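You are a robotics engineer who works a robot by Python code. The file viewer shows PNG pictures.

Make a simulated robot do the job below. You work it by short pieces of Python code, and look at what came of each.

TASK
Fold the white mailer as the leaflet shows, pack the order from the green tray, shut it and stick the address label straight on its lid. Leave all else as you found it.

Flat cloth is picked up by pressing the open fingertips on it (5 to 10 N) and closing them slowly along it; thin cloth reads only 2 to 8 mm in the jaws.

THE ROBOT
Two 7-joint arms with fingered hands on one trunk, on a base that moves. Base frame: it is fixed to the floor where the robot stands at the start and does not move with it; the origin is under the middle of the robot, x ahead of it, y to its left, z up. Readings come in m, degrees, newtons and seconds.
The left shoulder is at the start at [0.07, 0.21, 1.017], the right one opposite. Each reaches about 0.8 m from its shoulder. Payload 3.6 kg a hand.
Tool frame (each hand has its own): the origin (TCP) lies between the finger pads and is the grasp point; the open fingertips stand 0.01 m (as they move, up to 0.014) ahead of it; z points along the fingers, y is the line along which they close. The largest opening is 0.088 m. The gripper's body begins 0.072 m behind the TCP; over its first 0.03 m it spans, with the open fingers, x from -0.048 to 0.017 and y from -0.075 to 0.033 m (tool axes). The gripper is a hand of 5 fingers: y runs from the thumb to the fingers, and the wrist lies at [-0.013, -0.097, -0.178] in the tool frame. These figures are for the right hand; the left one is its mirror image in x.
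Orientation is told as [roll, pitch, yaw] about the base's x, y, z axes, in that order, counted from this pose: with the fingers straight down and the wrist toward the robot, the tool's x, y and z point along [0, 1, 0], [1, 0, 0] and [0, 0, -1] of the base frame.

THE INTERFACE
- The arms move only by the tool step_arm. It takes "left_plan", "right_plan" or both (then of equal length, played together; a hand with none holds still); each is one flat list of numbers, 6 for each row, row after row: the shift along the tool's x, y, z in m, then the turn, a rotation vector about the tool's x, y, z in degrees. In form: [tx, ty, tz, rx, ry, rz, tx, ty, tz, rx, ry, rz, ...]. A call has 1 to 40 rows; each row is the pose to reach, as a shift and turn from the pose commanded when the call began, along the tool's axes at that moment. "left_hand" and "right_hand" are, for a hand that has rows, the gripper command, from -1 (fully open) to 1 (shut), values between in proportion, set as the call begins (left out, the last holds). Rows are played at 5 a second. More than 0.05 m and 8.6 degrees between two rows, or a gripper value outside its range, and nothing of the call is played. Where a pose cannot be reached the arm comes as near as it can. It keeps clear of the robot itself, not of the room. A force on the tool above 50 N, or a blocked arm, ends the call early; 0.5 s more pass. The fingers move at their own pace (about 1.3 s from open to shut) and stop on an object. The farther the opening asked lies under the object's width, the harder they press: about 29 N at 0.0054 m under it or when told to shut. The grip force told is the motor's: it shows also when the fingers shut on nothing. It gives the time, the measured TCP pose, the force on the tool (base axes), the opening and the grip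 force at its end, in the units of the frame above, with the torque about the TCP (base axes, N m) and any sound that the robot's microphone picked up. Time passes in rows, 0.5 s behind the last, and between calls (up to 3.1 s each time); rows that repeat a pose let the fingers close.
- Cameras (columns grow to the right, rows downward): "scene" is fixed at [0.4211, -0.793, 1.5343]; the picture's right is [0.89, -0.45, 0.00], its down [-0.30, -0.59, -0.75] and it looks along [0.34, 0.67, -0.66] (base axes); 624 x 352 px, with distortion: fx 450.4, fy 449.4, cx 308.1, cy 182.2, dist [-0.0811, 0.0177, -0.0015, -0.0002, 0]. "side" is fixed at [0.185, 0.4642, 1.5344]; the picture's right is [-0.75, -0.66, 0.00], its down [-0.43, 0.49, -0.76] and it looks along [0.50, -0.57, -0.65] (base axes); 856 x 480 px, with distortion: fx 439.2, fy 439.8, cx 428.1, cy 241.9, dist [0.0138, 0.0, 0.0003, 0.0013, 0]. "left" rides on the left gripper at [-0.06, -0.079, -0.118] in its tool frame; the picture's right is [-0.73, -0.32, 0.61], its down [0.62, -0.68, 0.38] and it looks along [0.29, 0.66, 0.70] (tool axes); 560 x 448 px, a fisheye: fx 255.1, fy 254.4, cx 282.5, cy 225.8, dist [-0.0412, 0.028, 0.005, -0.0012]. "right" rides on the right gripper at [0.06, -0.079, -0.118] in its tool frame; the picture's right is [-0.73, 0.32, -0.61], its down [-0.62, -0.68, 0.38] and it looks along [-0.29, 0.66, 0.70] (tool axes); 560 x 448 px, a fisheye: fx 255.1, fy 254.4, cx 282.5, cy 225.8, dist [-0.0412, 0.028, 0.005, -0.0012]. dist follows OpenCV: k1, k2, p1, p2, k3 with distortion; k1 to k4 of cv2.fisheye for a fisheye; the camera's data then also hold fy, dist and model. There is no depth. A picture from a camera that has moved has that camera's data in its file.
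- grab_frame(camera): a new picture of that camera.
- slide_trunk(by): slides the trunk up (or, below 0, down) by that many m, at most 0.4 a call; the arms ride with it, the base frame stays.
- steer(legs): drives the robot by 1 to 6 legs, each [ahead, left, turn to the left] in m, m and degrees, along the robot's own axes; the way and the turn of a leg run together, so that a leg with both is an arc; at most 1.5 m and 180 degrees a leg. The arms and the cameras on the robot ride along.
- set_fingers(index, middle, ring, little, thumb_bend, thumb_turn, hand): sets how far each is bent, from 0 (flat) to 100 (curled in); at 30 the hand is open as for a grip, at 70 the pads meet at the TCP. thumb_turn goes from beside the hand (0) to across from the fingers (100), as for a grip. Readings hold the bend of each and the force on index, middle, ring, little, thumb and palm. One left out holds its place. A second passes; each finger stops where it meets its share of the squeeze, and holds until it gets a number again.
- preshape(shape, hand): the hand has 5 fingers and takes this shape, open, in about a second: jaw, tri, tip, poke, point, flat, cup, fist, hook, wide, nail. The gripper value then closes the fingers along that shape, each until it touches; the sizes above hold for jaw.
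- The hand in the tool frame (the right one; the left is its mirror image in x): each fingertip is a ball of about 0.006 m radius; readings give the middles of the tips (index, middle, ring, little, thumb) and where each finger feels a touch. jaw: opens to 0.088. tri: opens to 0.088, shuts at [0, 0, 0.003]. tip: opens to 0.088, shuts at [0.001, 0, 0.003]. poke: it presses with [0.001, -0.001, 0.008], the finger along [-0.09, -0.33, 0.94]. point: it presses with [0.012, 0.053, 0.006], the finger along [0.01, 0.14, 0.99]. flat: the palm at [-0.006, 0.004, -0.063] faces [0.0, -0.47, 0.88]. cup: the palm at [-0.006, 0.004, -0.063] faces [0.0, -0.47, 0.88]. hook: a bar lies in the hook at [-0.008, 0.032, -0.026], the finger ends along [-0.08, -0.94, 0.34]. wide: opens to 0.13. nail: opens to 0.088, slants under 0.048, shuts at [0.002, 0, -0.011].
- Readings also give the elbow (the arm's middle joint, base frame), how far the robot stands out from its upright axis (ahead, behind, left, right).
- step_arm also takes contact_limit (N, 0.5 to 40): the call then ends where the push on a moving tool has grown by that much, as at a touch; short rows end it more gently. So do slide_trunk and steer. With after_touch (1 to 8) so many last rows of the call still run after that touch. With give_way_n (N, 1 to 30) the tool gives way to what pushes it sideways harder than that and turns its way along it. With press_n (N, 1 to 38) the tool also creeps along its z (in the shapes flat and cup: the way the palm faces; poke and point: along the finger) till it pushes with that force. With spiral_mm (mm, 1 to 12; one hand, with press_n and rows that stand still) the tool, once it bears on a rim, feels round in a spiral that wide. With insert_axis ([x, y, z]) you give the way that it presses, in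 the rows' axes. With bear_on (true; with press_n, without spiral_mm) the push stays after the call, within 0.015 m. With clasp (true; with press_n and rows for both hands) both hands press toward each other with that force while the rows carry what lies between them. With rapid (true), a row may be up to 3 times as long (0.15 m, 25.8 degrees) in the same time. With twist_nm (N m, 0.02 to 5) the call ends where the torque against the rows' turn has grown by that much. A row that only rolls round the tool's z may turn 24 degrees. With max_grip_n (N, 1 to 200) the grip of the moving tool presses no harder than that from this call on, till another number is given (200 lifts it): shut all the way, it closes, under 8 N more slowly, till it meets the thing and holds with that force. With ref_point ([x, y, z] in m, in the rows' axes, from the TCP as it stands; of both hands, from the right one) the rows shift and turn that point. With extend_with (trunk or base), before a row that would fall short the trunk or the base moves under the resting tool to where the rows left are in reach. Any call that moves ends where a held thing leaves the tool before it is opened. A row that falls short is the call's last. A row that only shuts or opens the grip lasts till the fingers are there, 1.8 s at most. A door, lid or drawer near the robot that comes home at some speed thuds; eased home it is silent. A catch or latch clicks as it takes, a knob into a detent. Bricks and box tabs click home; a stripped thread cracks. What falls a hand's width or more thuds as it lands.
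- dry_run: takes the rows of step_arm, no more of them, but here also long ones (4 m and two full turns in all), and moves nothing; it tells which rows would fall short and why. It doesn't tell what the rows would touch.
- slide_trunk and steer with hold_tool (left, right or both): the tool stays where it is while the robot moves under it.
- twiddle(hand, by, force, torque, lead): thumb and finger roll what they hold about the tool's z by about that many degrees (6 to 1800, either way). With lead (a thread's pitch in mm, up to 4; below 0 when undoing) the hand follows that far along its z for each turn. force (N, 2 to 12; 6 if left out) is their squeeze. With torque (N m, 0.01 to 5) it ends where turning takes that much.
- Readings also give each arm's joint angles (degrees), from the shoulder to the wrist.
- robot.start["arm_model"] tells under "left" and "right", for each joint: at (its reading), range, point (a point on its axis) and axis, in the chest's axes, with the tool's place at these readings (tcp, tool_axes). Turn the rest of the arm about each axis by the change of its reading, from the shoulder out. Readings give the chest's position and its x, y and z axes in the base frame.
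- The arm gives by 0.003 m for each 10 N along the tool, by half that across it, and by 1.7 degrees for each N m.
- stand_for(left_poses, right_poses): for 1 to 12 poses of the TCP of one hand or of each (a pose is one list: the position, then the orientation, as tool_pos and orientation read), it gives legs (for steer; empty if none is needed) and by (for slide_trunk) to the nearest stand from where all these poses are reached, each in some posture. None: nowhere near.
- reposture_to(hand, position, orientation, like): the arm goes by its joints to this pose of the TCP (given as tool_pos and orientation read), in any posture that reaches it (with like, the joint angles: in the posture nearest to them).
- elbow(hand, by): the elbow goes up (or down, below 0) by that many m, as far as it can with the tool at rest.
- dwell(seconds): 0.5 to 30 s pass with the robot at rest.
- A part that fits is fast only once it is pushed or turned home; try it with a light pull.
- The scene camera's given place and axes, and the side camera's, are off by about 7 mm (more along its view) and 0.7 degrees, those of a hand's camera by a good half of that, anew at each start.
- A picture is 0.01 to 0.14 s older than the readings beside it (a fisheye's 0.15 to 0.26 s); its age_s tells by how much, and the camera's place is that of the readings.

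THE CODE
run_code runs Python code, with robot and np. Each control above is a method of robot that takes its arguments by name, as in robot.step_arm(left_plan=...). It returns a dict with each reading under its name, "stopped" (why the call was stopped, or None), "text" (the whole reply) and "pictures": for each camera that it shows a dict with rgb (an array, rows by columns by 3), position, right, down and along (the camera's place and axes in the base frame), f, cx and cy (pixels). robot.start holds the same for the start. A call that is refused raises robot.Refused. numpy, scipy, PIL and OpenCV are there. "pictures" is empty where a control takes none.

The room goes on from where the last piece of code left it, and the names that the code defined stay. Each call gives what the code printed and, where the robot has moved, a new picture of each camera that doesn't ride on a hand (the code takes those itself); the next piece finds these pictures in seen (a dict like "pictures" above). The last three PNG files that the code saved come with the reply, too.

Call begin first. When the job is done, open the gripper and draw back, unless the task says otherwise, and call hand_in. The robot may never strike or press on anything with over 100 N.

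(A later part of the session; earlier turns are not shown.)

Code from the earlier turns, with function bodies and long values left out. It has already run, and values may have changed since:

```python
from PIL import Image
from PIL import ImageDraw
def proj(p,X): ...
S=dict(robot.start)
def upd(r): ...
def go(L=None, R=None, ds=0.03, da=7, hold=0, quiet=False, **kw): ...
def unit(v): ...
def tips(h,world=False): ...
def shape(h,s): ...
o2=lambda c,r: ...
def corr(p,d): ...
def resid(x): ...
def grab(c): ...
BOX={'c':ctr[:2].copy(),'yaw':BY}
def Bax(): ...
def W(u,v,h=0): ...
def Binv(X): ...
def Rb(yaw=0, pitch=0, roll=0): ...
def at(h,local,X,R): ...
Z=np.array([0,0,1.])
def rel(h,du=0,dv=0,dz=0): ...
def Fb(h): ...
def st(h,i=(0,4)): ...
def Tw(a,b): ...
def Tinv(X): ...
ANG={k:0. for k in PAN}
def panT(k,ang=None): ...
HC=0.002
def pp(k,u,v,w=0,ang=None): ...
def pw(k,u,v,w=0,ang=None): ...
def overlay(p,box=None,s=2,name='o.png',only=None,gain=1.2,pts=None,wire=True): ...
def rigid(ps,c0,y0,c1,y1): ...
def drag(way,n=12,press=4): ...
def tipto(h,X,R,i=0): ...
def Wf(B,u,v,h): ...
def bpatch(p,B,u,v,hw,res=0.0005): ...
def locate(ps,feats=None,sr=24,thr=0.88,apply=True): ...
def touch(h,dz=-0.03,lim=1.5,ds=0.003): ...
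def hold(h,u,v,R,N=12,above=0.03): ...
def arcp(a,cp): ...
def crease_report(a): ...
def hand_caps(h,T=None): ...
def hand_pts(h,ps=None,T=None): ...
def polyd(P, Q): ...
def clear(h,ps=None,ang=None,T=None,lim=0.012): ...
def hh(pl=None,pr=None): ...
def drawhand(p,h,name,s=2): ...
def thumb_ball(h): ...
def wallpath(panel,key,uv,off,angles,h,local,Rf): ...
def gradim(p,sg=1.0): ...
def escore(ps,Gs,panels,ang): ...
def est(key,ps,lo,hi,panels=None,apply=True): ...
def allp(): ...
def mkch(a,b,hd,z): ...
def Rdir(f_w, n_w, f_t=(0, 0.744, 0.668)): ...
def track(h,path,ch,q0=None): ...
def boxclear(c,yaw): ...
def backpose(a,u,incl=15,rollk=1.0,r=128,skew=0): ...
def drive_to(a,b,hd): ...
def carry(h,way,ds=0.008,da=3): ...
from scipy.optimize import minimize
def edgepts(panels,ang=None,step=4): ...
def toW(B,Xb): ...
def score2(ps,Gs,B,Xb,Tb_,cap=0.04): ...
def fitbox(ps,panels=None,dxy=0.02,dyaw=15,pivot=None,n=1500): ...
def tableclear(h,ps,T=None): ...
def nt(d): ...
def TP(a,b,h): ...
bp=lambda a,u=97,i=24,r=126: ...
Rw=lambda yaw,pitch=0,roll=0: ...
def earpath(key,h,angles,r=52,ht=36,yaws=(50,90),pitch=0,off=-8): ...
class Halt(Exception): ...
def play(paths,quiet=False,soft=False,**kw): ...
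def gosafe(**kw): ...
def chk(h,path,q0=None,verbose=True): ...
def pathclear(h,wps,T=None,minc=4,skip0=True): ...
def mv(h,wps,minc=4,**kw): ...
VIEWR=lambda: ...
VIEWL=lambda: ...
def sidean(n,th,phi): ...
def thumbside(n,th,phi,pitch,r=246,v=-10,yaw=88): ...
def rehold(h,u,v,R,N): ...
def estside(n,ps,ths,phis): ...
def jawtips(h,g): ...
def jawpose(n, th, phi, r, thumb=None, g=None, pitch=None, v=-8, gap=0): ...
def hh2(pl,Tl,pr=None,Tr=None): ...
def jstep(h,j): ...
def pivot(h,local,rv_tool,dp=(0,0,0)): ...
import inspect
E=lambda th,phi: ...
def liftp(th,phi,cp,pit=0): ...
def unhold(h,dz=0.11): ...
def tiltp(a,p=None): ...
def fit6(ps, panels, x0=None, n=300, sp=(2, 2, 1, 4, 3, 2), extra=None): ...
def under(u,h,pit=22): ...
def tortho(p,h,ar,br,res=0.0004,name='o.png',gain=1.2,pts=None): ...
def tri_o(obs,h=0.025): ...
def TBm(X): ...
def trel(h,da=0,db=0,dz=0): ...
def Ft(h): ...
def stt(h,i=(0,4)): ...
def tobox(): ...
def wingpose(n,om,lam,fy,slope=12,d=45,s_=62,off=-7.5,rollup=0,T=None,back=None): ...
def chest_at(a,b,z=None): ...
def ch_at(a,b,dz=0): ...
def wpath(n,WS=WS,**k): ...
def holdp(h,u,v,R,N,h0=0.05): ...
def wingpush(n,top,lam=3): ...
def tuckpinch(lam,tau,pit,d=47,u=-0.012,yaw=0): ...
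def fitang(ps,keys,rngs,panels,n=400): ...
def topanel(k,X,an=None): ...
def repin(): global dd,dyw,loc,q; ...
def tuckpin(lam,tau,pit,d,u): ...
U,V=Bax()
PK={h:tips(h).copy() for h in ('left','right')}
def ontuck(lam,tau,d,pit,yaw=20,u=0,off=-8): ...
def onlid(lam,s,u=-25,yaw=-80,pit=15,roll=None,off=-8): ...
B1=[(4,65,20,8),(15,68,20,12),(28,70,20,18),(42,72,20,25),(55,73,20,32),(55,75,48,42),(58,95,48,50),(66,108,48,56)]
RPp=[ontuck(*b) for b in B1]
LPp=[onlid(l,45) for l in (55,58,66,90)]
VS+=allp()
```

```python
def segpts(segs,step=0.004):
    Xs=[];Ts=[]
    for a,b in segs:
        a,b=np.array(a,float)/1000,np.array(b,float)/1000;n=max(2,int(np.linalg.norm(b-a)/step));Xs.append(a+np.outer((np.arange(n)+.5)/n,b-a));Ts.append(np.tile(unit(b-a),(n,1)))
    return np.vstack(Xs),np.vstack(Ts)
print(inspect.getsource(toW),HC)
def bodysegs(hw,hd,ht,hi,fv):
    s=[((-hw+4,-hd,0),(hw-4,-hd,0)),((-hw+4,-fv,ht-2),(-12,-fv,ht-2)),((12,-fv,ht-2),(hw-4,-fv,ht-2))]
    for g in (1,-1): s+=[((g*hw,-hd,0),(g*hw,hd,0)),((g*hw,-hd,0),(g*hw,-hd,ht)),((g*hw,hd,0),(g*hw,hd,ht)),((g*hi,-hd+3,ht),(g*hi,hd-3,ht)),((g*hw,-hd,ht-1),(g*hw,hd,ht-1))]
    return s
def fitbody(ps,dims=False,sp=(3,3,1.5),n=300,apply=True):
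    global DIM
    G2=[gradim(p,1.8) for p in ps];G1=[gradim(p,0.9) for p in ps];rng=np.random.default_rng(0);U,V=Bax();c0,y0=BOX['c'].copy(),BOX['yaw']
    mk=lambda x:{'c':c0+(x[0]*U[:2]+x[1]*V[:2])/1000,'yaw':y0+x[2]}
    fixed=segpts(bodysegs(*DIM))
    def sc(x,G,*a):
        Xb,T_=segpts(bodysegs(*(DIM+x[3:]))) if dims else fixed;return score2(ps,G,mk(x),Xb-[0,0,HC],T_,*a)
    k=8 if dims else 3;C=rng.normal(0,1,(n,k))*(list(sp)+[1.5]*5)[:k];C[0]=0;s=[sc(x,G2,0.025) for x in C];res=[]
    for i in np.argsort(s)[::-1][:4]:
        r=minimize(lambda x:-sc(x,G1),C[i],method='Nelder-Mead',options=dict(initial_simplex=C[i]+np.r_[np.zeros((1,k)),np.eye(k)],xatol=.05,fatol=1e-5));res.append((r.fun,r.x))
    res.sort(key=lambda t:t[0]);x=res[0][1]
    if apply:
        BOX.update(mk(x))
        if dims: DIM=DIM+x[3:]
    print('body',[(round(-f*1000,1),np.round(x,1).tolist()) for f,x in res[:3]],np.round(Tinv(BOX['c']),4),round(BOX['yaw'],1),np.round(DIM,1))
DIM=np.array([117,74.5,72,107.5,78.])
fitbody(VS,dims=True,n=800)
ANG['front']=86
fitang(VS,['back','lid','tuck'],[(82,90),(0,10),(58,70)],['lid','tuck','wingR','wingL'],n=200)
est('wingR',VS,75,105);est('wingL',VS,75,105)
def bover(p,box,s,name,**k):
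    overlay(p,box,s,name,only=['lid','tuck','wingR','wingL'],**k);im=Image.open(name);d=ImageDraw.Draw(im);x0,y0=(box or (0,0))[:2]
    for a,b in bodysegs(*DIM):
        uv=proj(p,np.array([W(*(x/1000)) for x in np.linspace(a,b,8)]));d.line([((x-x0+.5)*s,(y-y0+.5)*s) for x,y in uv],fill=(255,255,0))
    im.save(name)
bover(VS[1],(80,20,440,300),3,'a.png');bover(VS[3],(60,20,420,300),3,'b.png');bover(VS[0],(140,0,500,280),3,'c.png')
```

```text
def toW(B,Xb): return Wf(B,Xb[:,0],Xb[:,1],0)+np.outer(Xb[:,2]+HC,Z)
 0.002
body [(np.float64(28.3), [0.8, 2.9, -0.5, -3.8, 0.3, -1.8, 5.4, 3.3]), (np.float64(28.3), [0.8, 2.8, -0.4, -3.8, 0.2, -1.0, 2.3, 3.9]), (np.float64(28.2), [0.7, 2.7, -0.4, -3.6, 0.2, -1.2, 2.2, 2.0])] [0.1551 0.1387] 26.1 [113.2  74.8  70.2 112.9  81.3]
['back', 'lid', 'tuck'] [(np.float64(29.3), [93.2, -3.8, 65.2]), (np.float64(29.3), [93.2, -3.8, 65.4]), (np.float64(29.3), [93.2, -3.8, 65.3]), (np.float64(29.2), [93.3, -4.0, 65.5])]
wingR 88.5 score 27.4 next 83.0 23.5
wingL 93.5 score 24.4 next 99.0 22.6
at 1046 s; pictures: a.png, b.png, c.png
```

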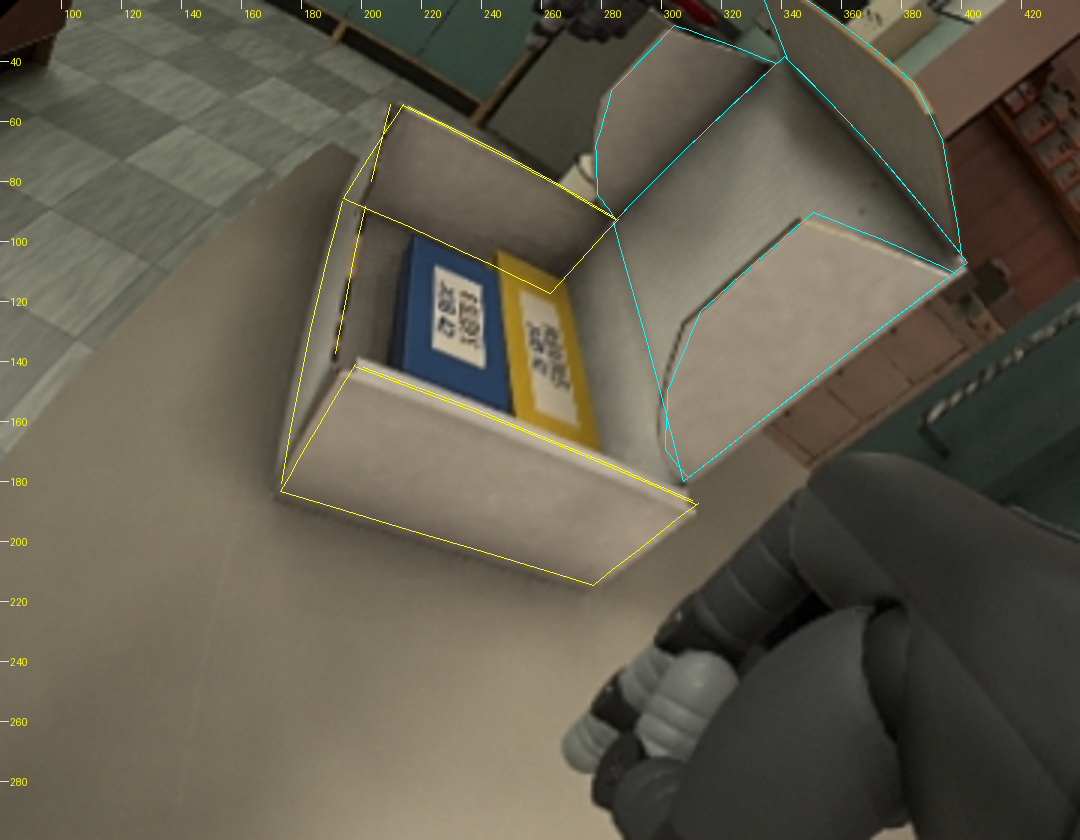

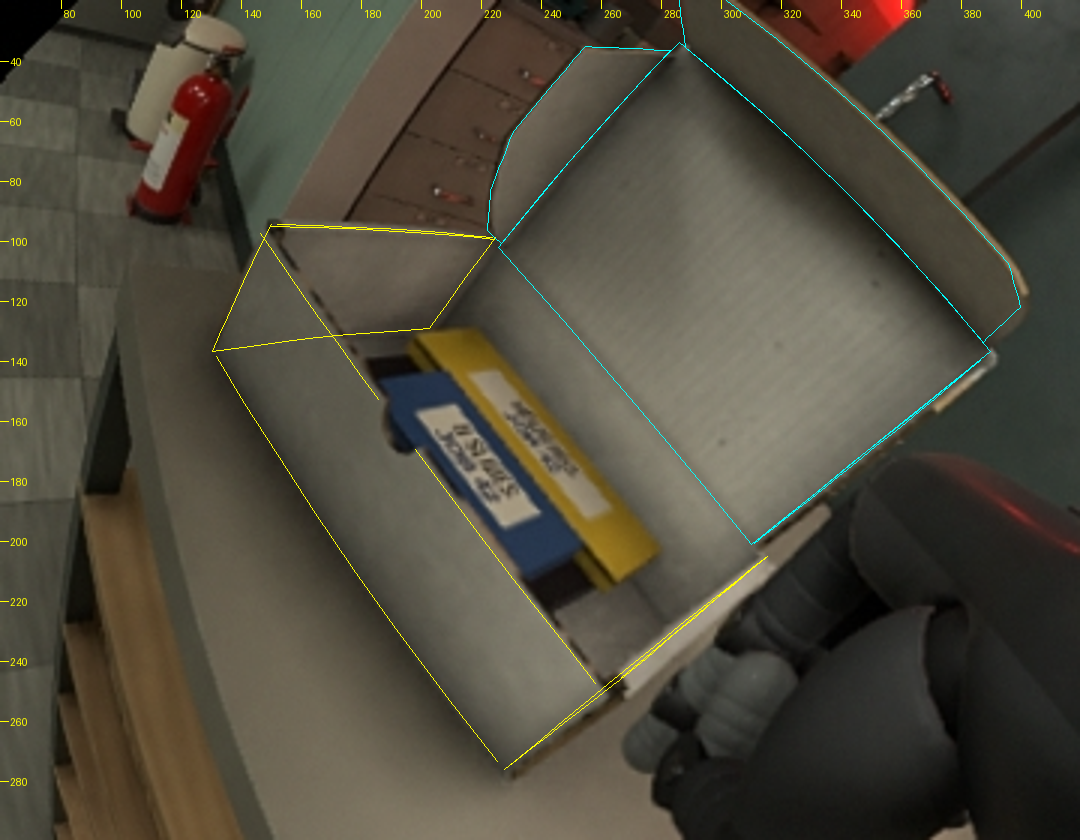

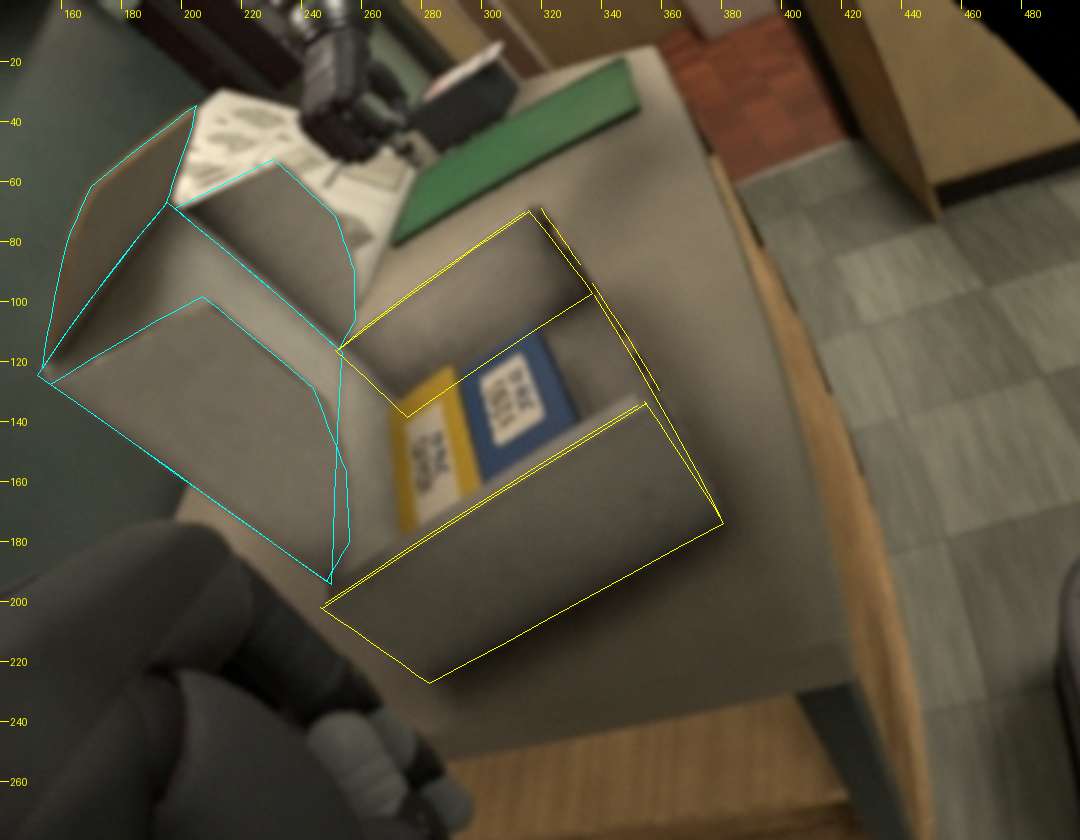

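```python
U,V=Bax();BOX['c']=BOX['c']-0.002*V[:2];DIM=np.array([116,75,71,107,78.]);ANG['back']=89.5
fitang(VS,['lid','tuck'],[(-5,6),(58,70)],['lid','tuck','wingR','wingL'],n=60)
LP6=['lid','tuck','wingR','wingL']
B1=[(0,65,20,8),(10,67,20,11),(20,69,20,14),(26,70,20,17)]
RPp=[ontuck(*b,yaw=25) for b in B1];p0=RPp[0][0]
mv('right',[(W(0.08,-0.10,0.24),Rb(25,12)),(p0[0]+0.035*Z-0.02*V,p0[1]),(p0[0]+0.012*Z,p0[1])],ds=0.025)
touch('right',-0.016,lim=0.8,ds=0.003);st('right',[0]);print(np.round(topanel('tuck',tips('right',True)[0]),1))
go(R=[w[0] for w in RPp[1:]],ds=0.006,da=4,hold=1,quiet=True);st('right',[0])
ANG.update(RPp[-1][1]);ps=allp();fitang(ps,['lid','tuck'],[(15,35),(58,85)],LP6,n=150)
bover(ps[0],(140,0,500,280),3,'a.png');bover(ps[3],(180,170,460,450),4,'c.png');bover(ps[1],None,2,'b.png')
```

```text
['lid', 'tuck'] [(np.float64(29.3), [1.2, 64.1]), (np.float64(29.3), [1.2, 64.0]), (np.float64(29.3), [1.1, 64.3]), (np.float64(29.3), [1.1, 64.2])]
r tips [[-2.5, 61.6, 226.5]] F [-0.4  0.8  0.1] ff [0.4, 0.1, 0.1, 0.0, 0.0, 0.1] bend [71.0, 93.0, 95.0, 96.0, 100.0, 100.0]
[ -2.5 300.2  -6. ]
r tips [[-1.9, -10.8, 208.8]] F [-0.7  1.   1.9] ff [2.0, 0.0, 0.0, 0.0, 0.0, 0.1] bend [71.0, 93.0, 95.0, 96.0, 100.0, 100.0]
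['lid', 'tuck'] [(np.float64(21.5), [24.6, 62.4]), (np.float64(21.5), [24.6, 62.4]), (np.float64(21.5), [24.6, 62.4]), (np.float64(21.5), [24.6, 62.3])]
at 1055 s; pictures: scene, side, a.png, c.png, b.png
```

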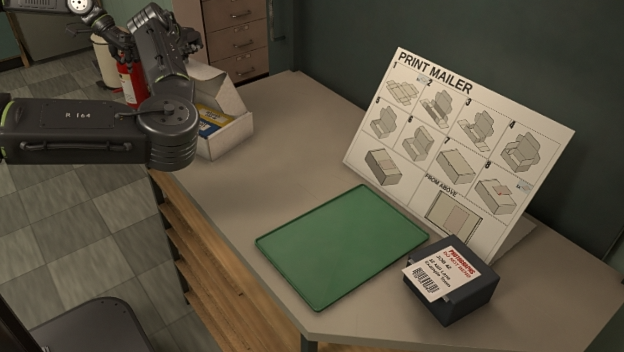

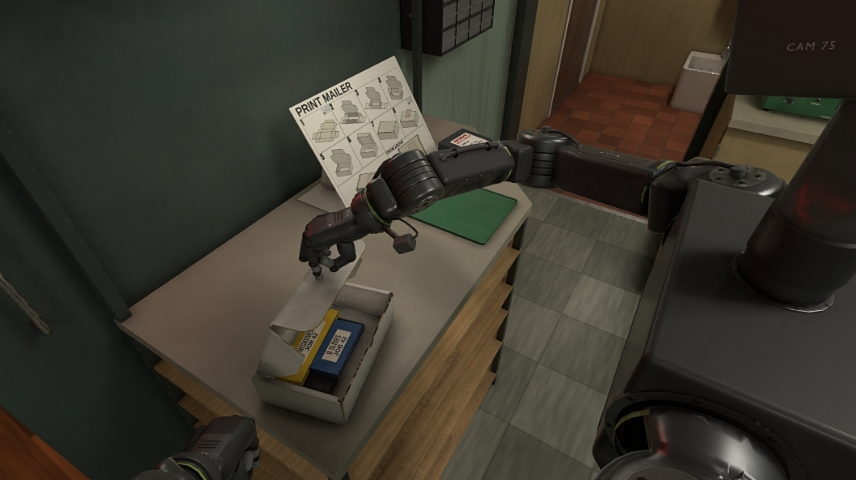

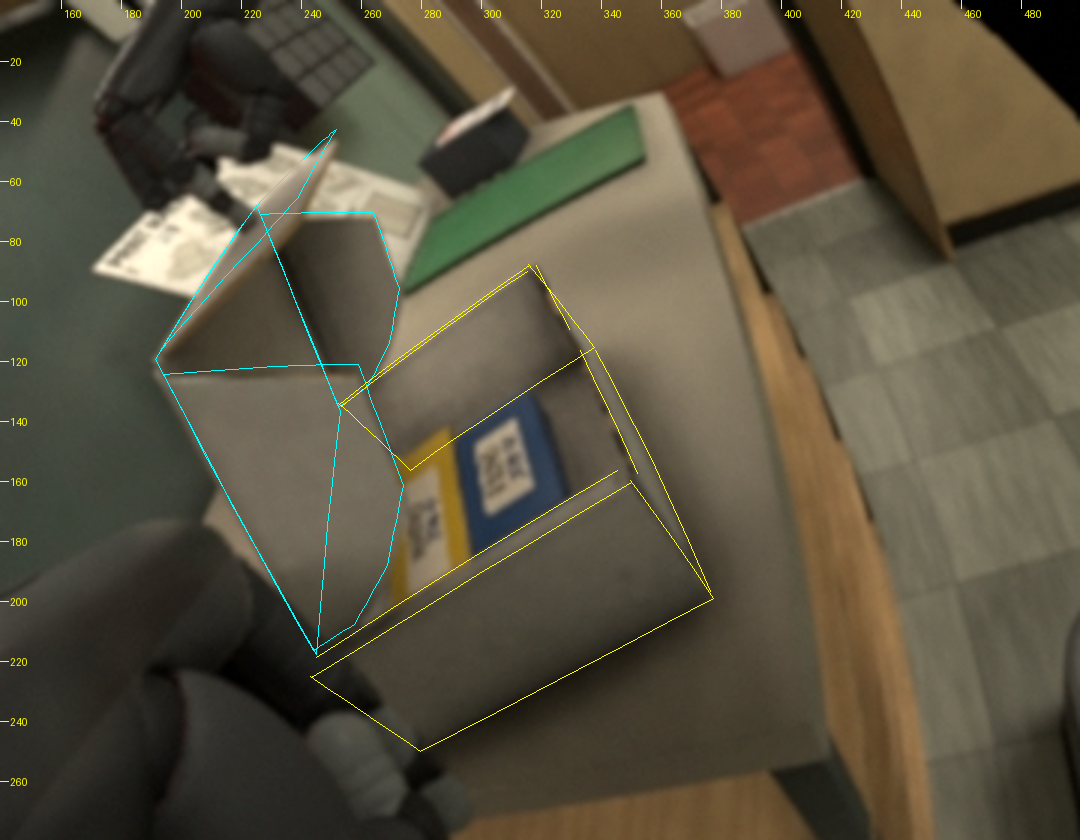

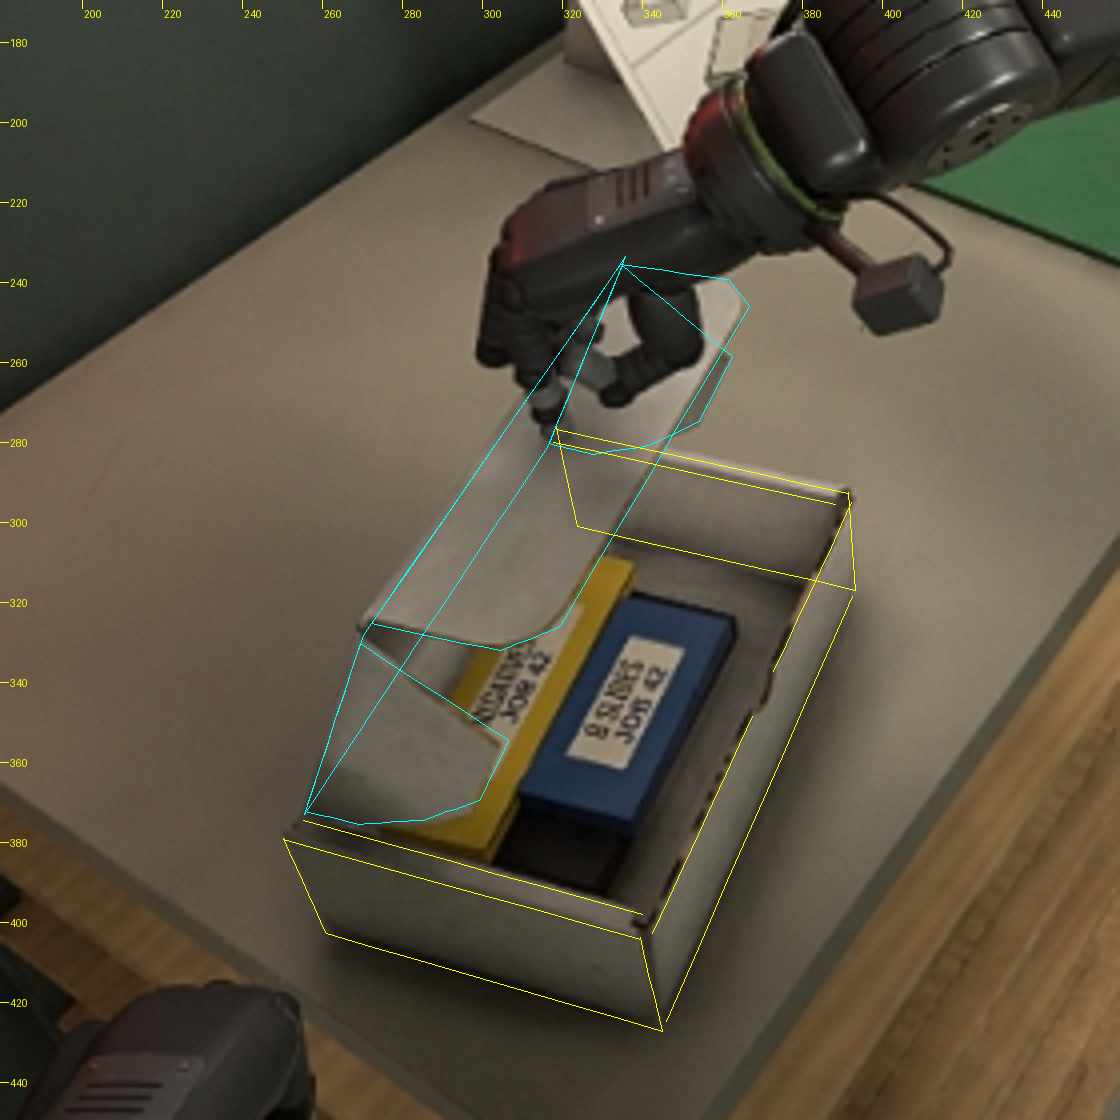

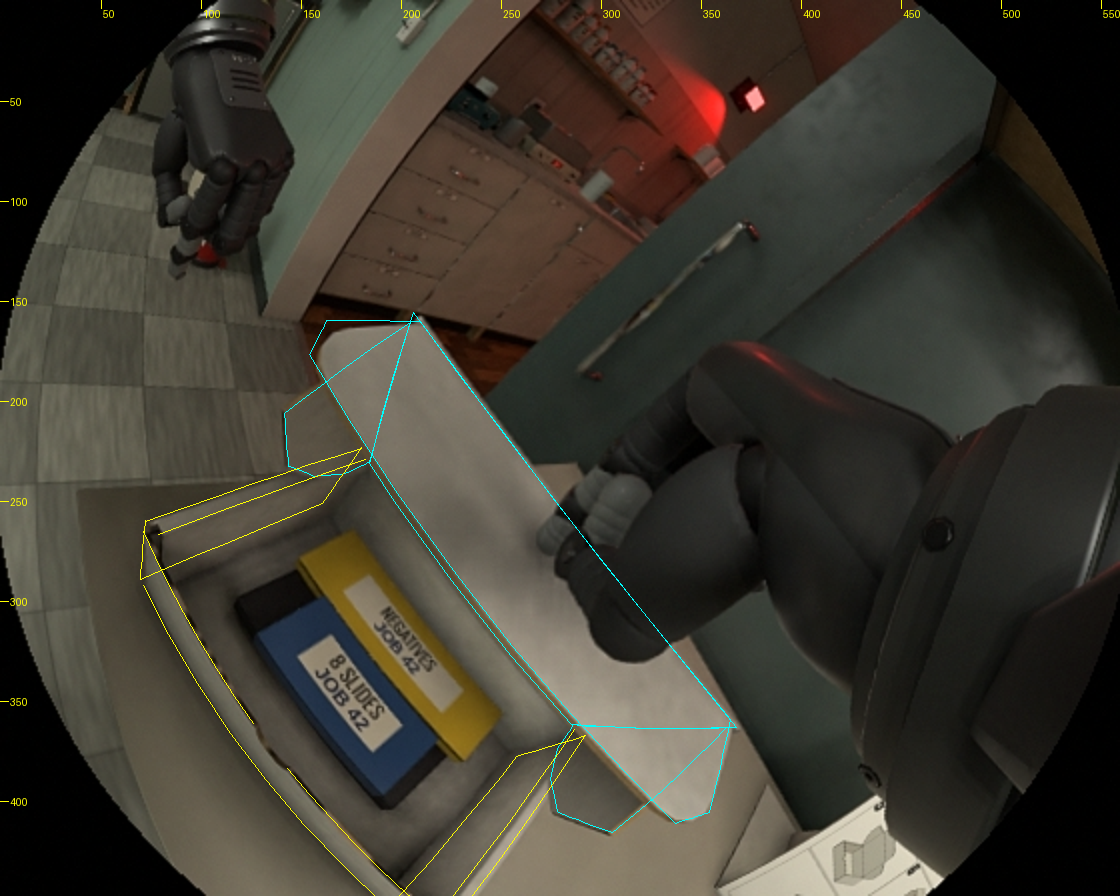

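```python
for b in [(33,70,19,21),(40,70,19,24),(47,71,19,28),(54,72,19,32)]:
    p,an=ontuck(*b,yaw=25,off=-7);go(R=p,ds=0.005,da=4,hold=1,quiet=True);st('right',[0])
    if np.linalg.norm(Fb('right'))>6: break
ANG.update(an);ps=allp();fitang(ps,['lid','tuck'],[(b[0]-8,b[0]+5),(58,90)],LP6,n=150)
bover(ps[0],(140,0,500,280),3,'a.png');bover(ps[3],(180,170,460,450),4,'c.png');bover(ps[1],None,2,'b.png')
```

```text
r tips [[-0.8, -27.5, 197.0]] F [0.4 0.5 1.5] ff [1.7, 0.0, 0.1, 0.0, 0.1, 0.0] bend [72.0, 93.0, 95.0, 96.0, 100.0, 100.0]
r tips [[-0.8, -45.2, 183.9]] F [-0.8 -0.7  2.5] ff [2.3, 0.0, 0.0, 0.0, 0.1, 0.0] bend [73.0, 93.0, 95.0, 96.0, 100.0, 100.0]
r tips [[-1.2, -57.2, 168.1]] F [ 1.1 -1.2  1.8] ff [2.2, 0.1, 0.1, 0.0, 0.0, 0.1] bend [73.0, 93.0, 95.0, 96.0, 100.0, 100.0]
r tips [[-0.2, -67.2, 152.7]] F [-0.2 -1.3  2.7] ff [2.6, 0.0, 0.0, 0.0, 0.0, 0.1] bend [73.0, 93.0, 95.0, 96.0, 100.0, 100.0]
['lid', 'tuck'] [(np.float64(21.4), [49.4, 77.6]), (np.float64(21.3), [49.4, 77.5]), (np.float64(21.3), [49.4, 77.3]), (np.float64(21.3), [49.4, 77.3])]
at 1060 s; pictures: scene, side, a.png, c.png, b.png
```

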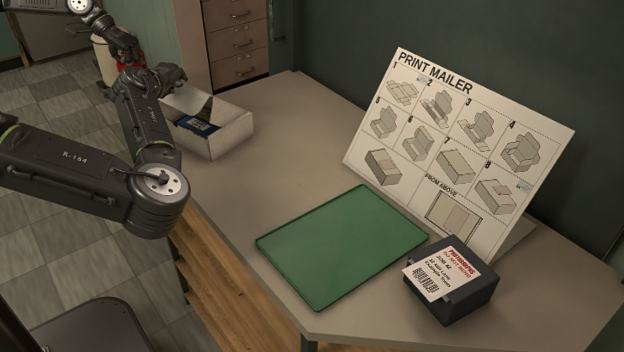

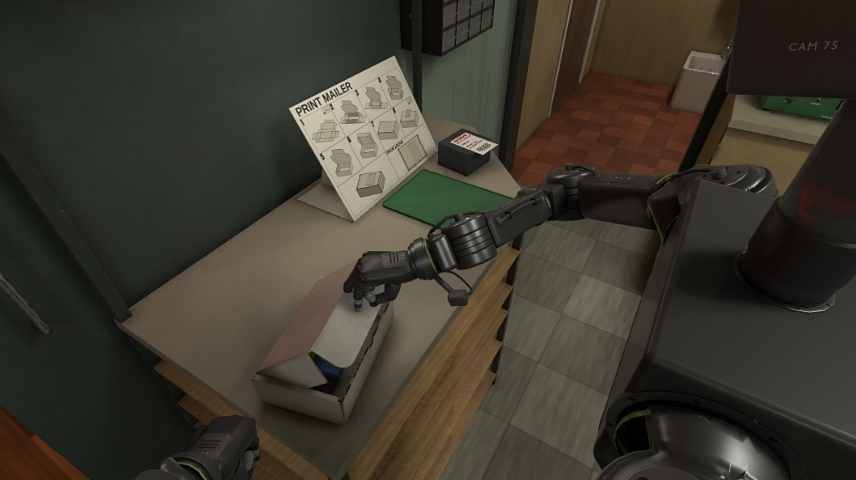

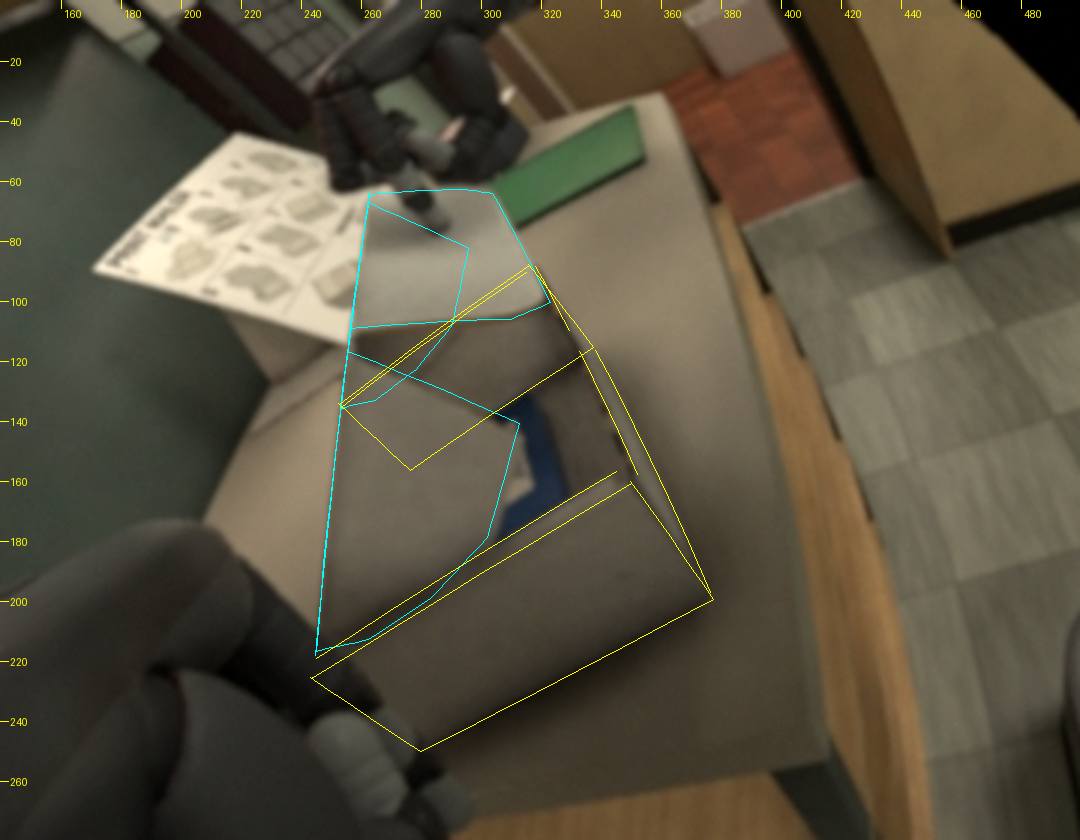

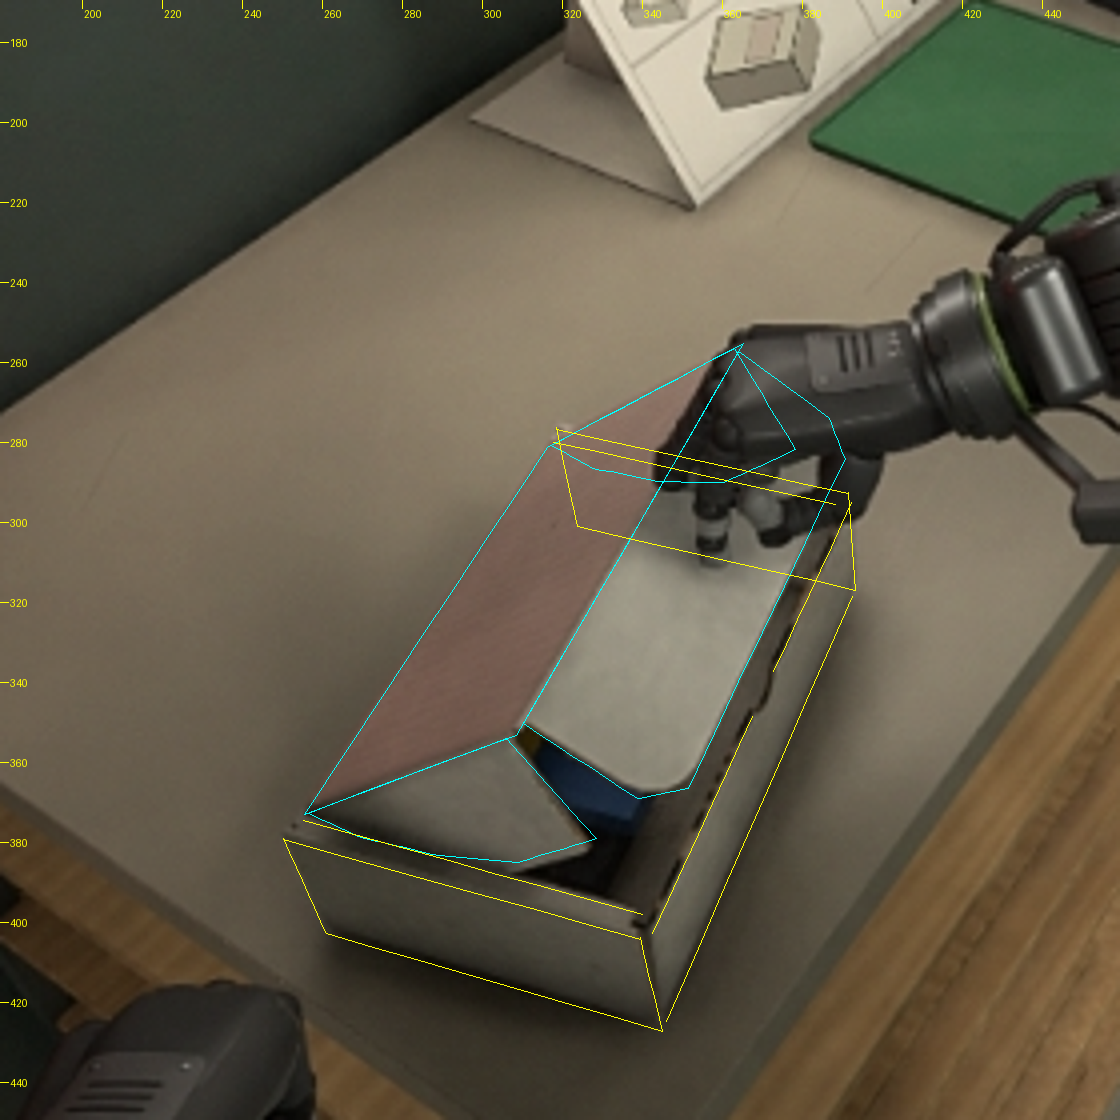

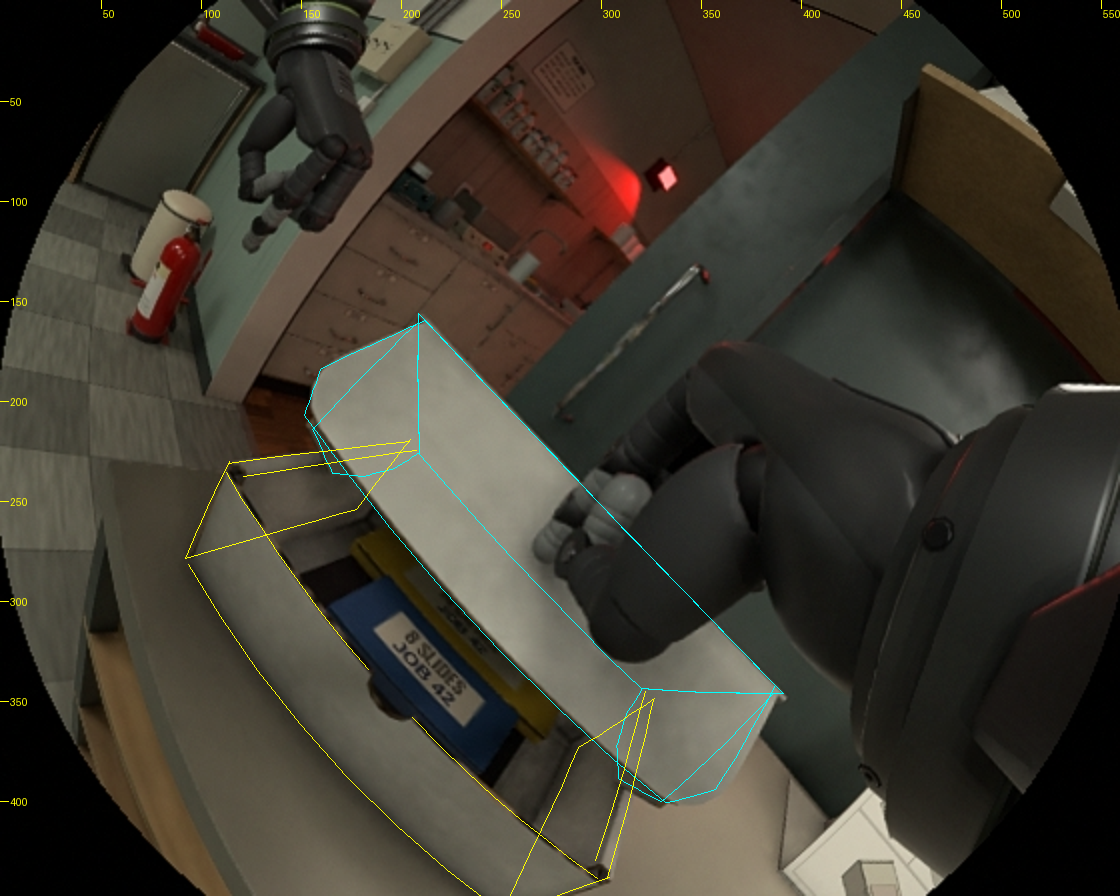

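```python
lam=ANG['lid']
pl,an=onlid(lam,48,off=-30);pl2,_=onlid(lam,48,off=-11)
chk('left',[pl,pl2]);print(hh2(pl,None),clear('left',pl2,lim=0.01))
mv('left',[(W(-0.17,0.06,0.19),pl[1]),(pl[0]+0.02*Z,pl[1]),pl],ds=0.025)
go(L=pl2,ds=0.005,hold=1,quiet=True);st('left',[0]);print(np.round(topanel('lid',tips('left',True)[0]),1))
for off in (-8,-6,-4,-2):
    go(L=onlid(lam,48,off=off)[0],hold=2,quiet=True);st('left',[0]);st('right',[0]);print(np.round(topanel('lid',tips('left',True)[0]),1))
    if S['left_finger forces'][0]>2.0: break
print(off)
```

```text
([67, 29, -62, 58, 116, -66, -39], np.float64(0.0), 14)
    ([64, 30, -61, 62, 113, -65, -38], np.float64(0.0), 16)
(112, 't2', 'm1') {'lid/i3': 3}
l tips [[-23.1, 45.1, 106.3]] F [0.  0.5 0.5] ff [0.0, 0.0, 0.0, 0.0, 0.0, 0.0] bend [71.0, 93.0, 95.0, 96.0, 100.0, 100.0]
[-23.1 186.3  -8.6]
l tips [[-22.8, 42.5, 104.0]] F [-0.7  0.4 -0.6] ff [0.0, 0.0, 0.1, 0.1, 0.1, 0.0] bend [71.0, 93.0, 95.0, 96.0, 100.0, 100.0]
r tips [[1.3, -70.8, 151.2]] F [-0.2 -1.1  1.3] ff [1.3, 0.0, 0.1, 0.1, 0.0, 0.1] bend [74.0, 93.0, 95.0, 96.0, 100.0, 100.0]
[-22.8 186.8  -5.1]
l tips [[-22.1, 39.2, 103.0]] F [-0.1  1.3  1. ] ff [1.9, 0.0, 0.0, 0.0, 0.1, 0.0] bend [71.0, 93.0, 95.0, 96.0, 100.0, 100.0]
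r tips [[-0.7, -66.2, 151.4]] F [-0.1 -1.6  1. ] ff [2.3, 0.0, 0.1, 0.0, 0.0, 0.0] bend [72.0, 93.0, 95.0, 96.0, 100.0, 100.0]
[-22.1 188.6  -2.2]
l tips [[-23.4, 39.3, 102.6]] F [-1.2  2.3  2.4] ff [3.2, 0.0, 0.0, 0.0, 0.0, 0.0] bend [71.0, 93.0, 95.0, 96.0, 100.0, 100.0]
r tips [[-1.3, -63.1, 152.1]] F [-0.2 -1.7  2.3] ff [1.6, 0.0, 0.1, 0.1, 0.0, 0.0] bend [71.0, 93.0, 95.0, 96.0, 100.0, 100.0]
[-23.4 188.3  -2. ]
-4
at 1068 s; pictures: scene, side
```

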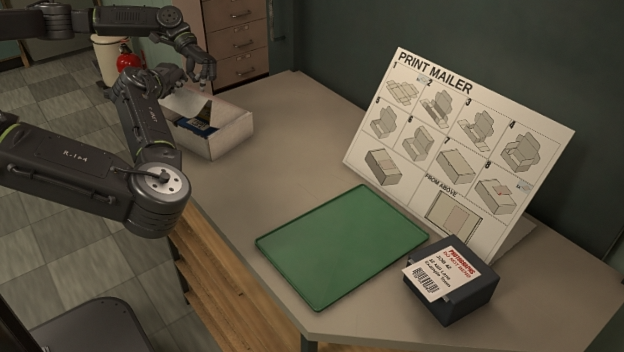

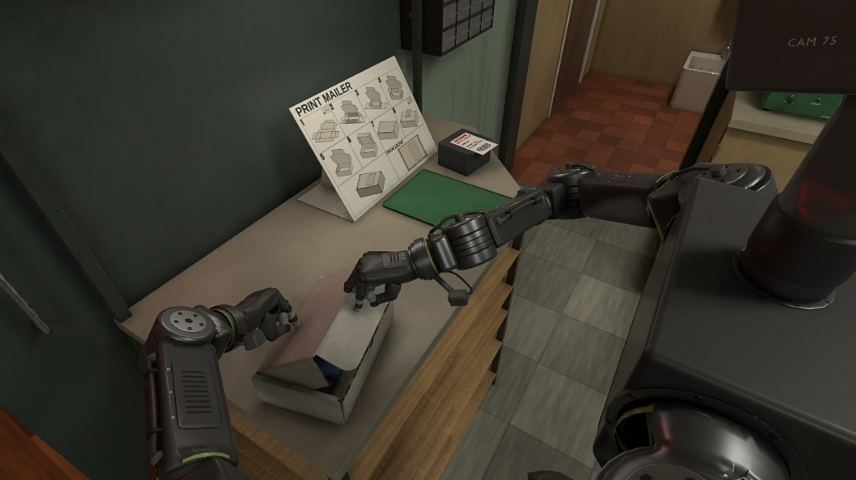

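```python
p,an=ontuck(52,60,30,36,yaw=25,off=-14);go(R=p,ds=0.005,da=4,hold=1,quiet=True);st('right',[0]);st('left',[0])
ps=allp();fitbody(ps,sp=(2,3,1));fitang(ps,['lid','tuck'],[(44,62),(55,85)],LP6,n=150)
print(np.round(topanel('lid',tips('left',True)[0]),1),np.round(topanel('tuck',tips('right',True)[0]),1))
bover(ps[0],None,2,'a.png');bover(ps[3],(180,170,460,450),4,'c.png');bover(ps[1],None,2,'b.png')
```

```text
r tips [[0.3, -72.1, 164.0]] F [-0.4  0.8 -0.3] ff [0.0, 0.0, 0.0, 0.0, 0.0, 0.0] bend [71.0, 93.0, 95.0, 96.0, 100.0, 100.0]
l tips [[-23.0, 39.6, 102.8]] F [0.7 1.4 3.3] ff [3.2, 0.0, 0.0, 0.0, 0.0, 0.0] bend [71.0, 93.0, 95.0, 96.0, 100.0, 100.0]
body [(np.float64(19.0), [1.9, 1.0, -0.2]), (np.float64(19.0), [1.9, 1.0, -0.2]), (np.float64(19.0), [1.9, 1.0, -0.2])] [0.1572 0.1383] 25.9 [116.  75.  71. 107.  78.]
['lid', 'tuck'] [(np.float64(21.5), [53.4, 64.0]), (np.float64(21.5), [53.5, 63.8]), (np.float64(21.5), [53.5, 63.8]), (np.float64(21.5), [53.4, 64.1])]
[-25.  188.7  -5. ] [ -1.4 310.7 -19.9]
at 1069 s; pictures: scene, side, a.png, c.png, b.png
```

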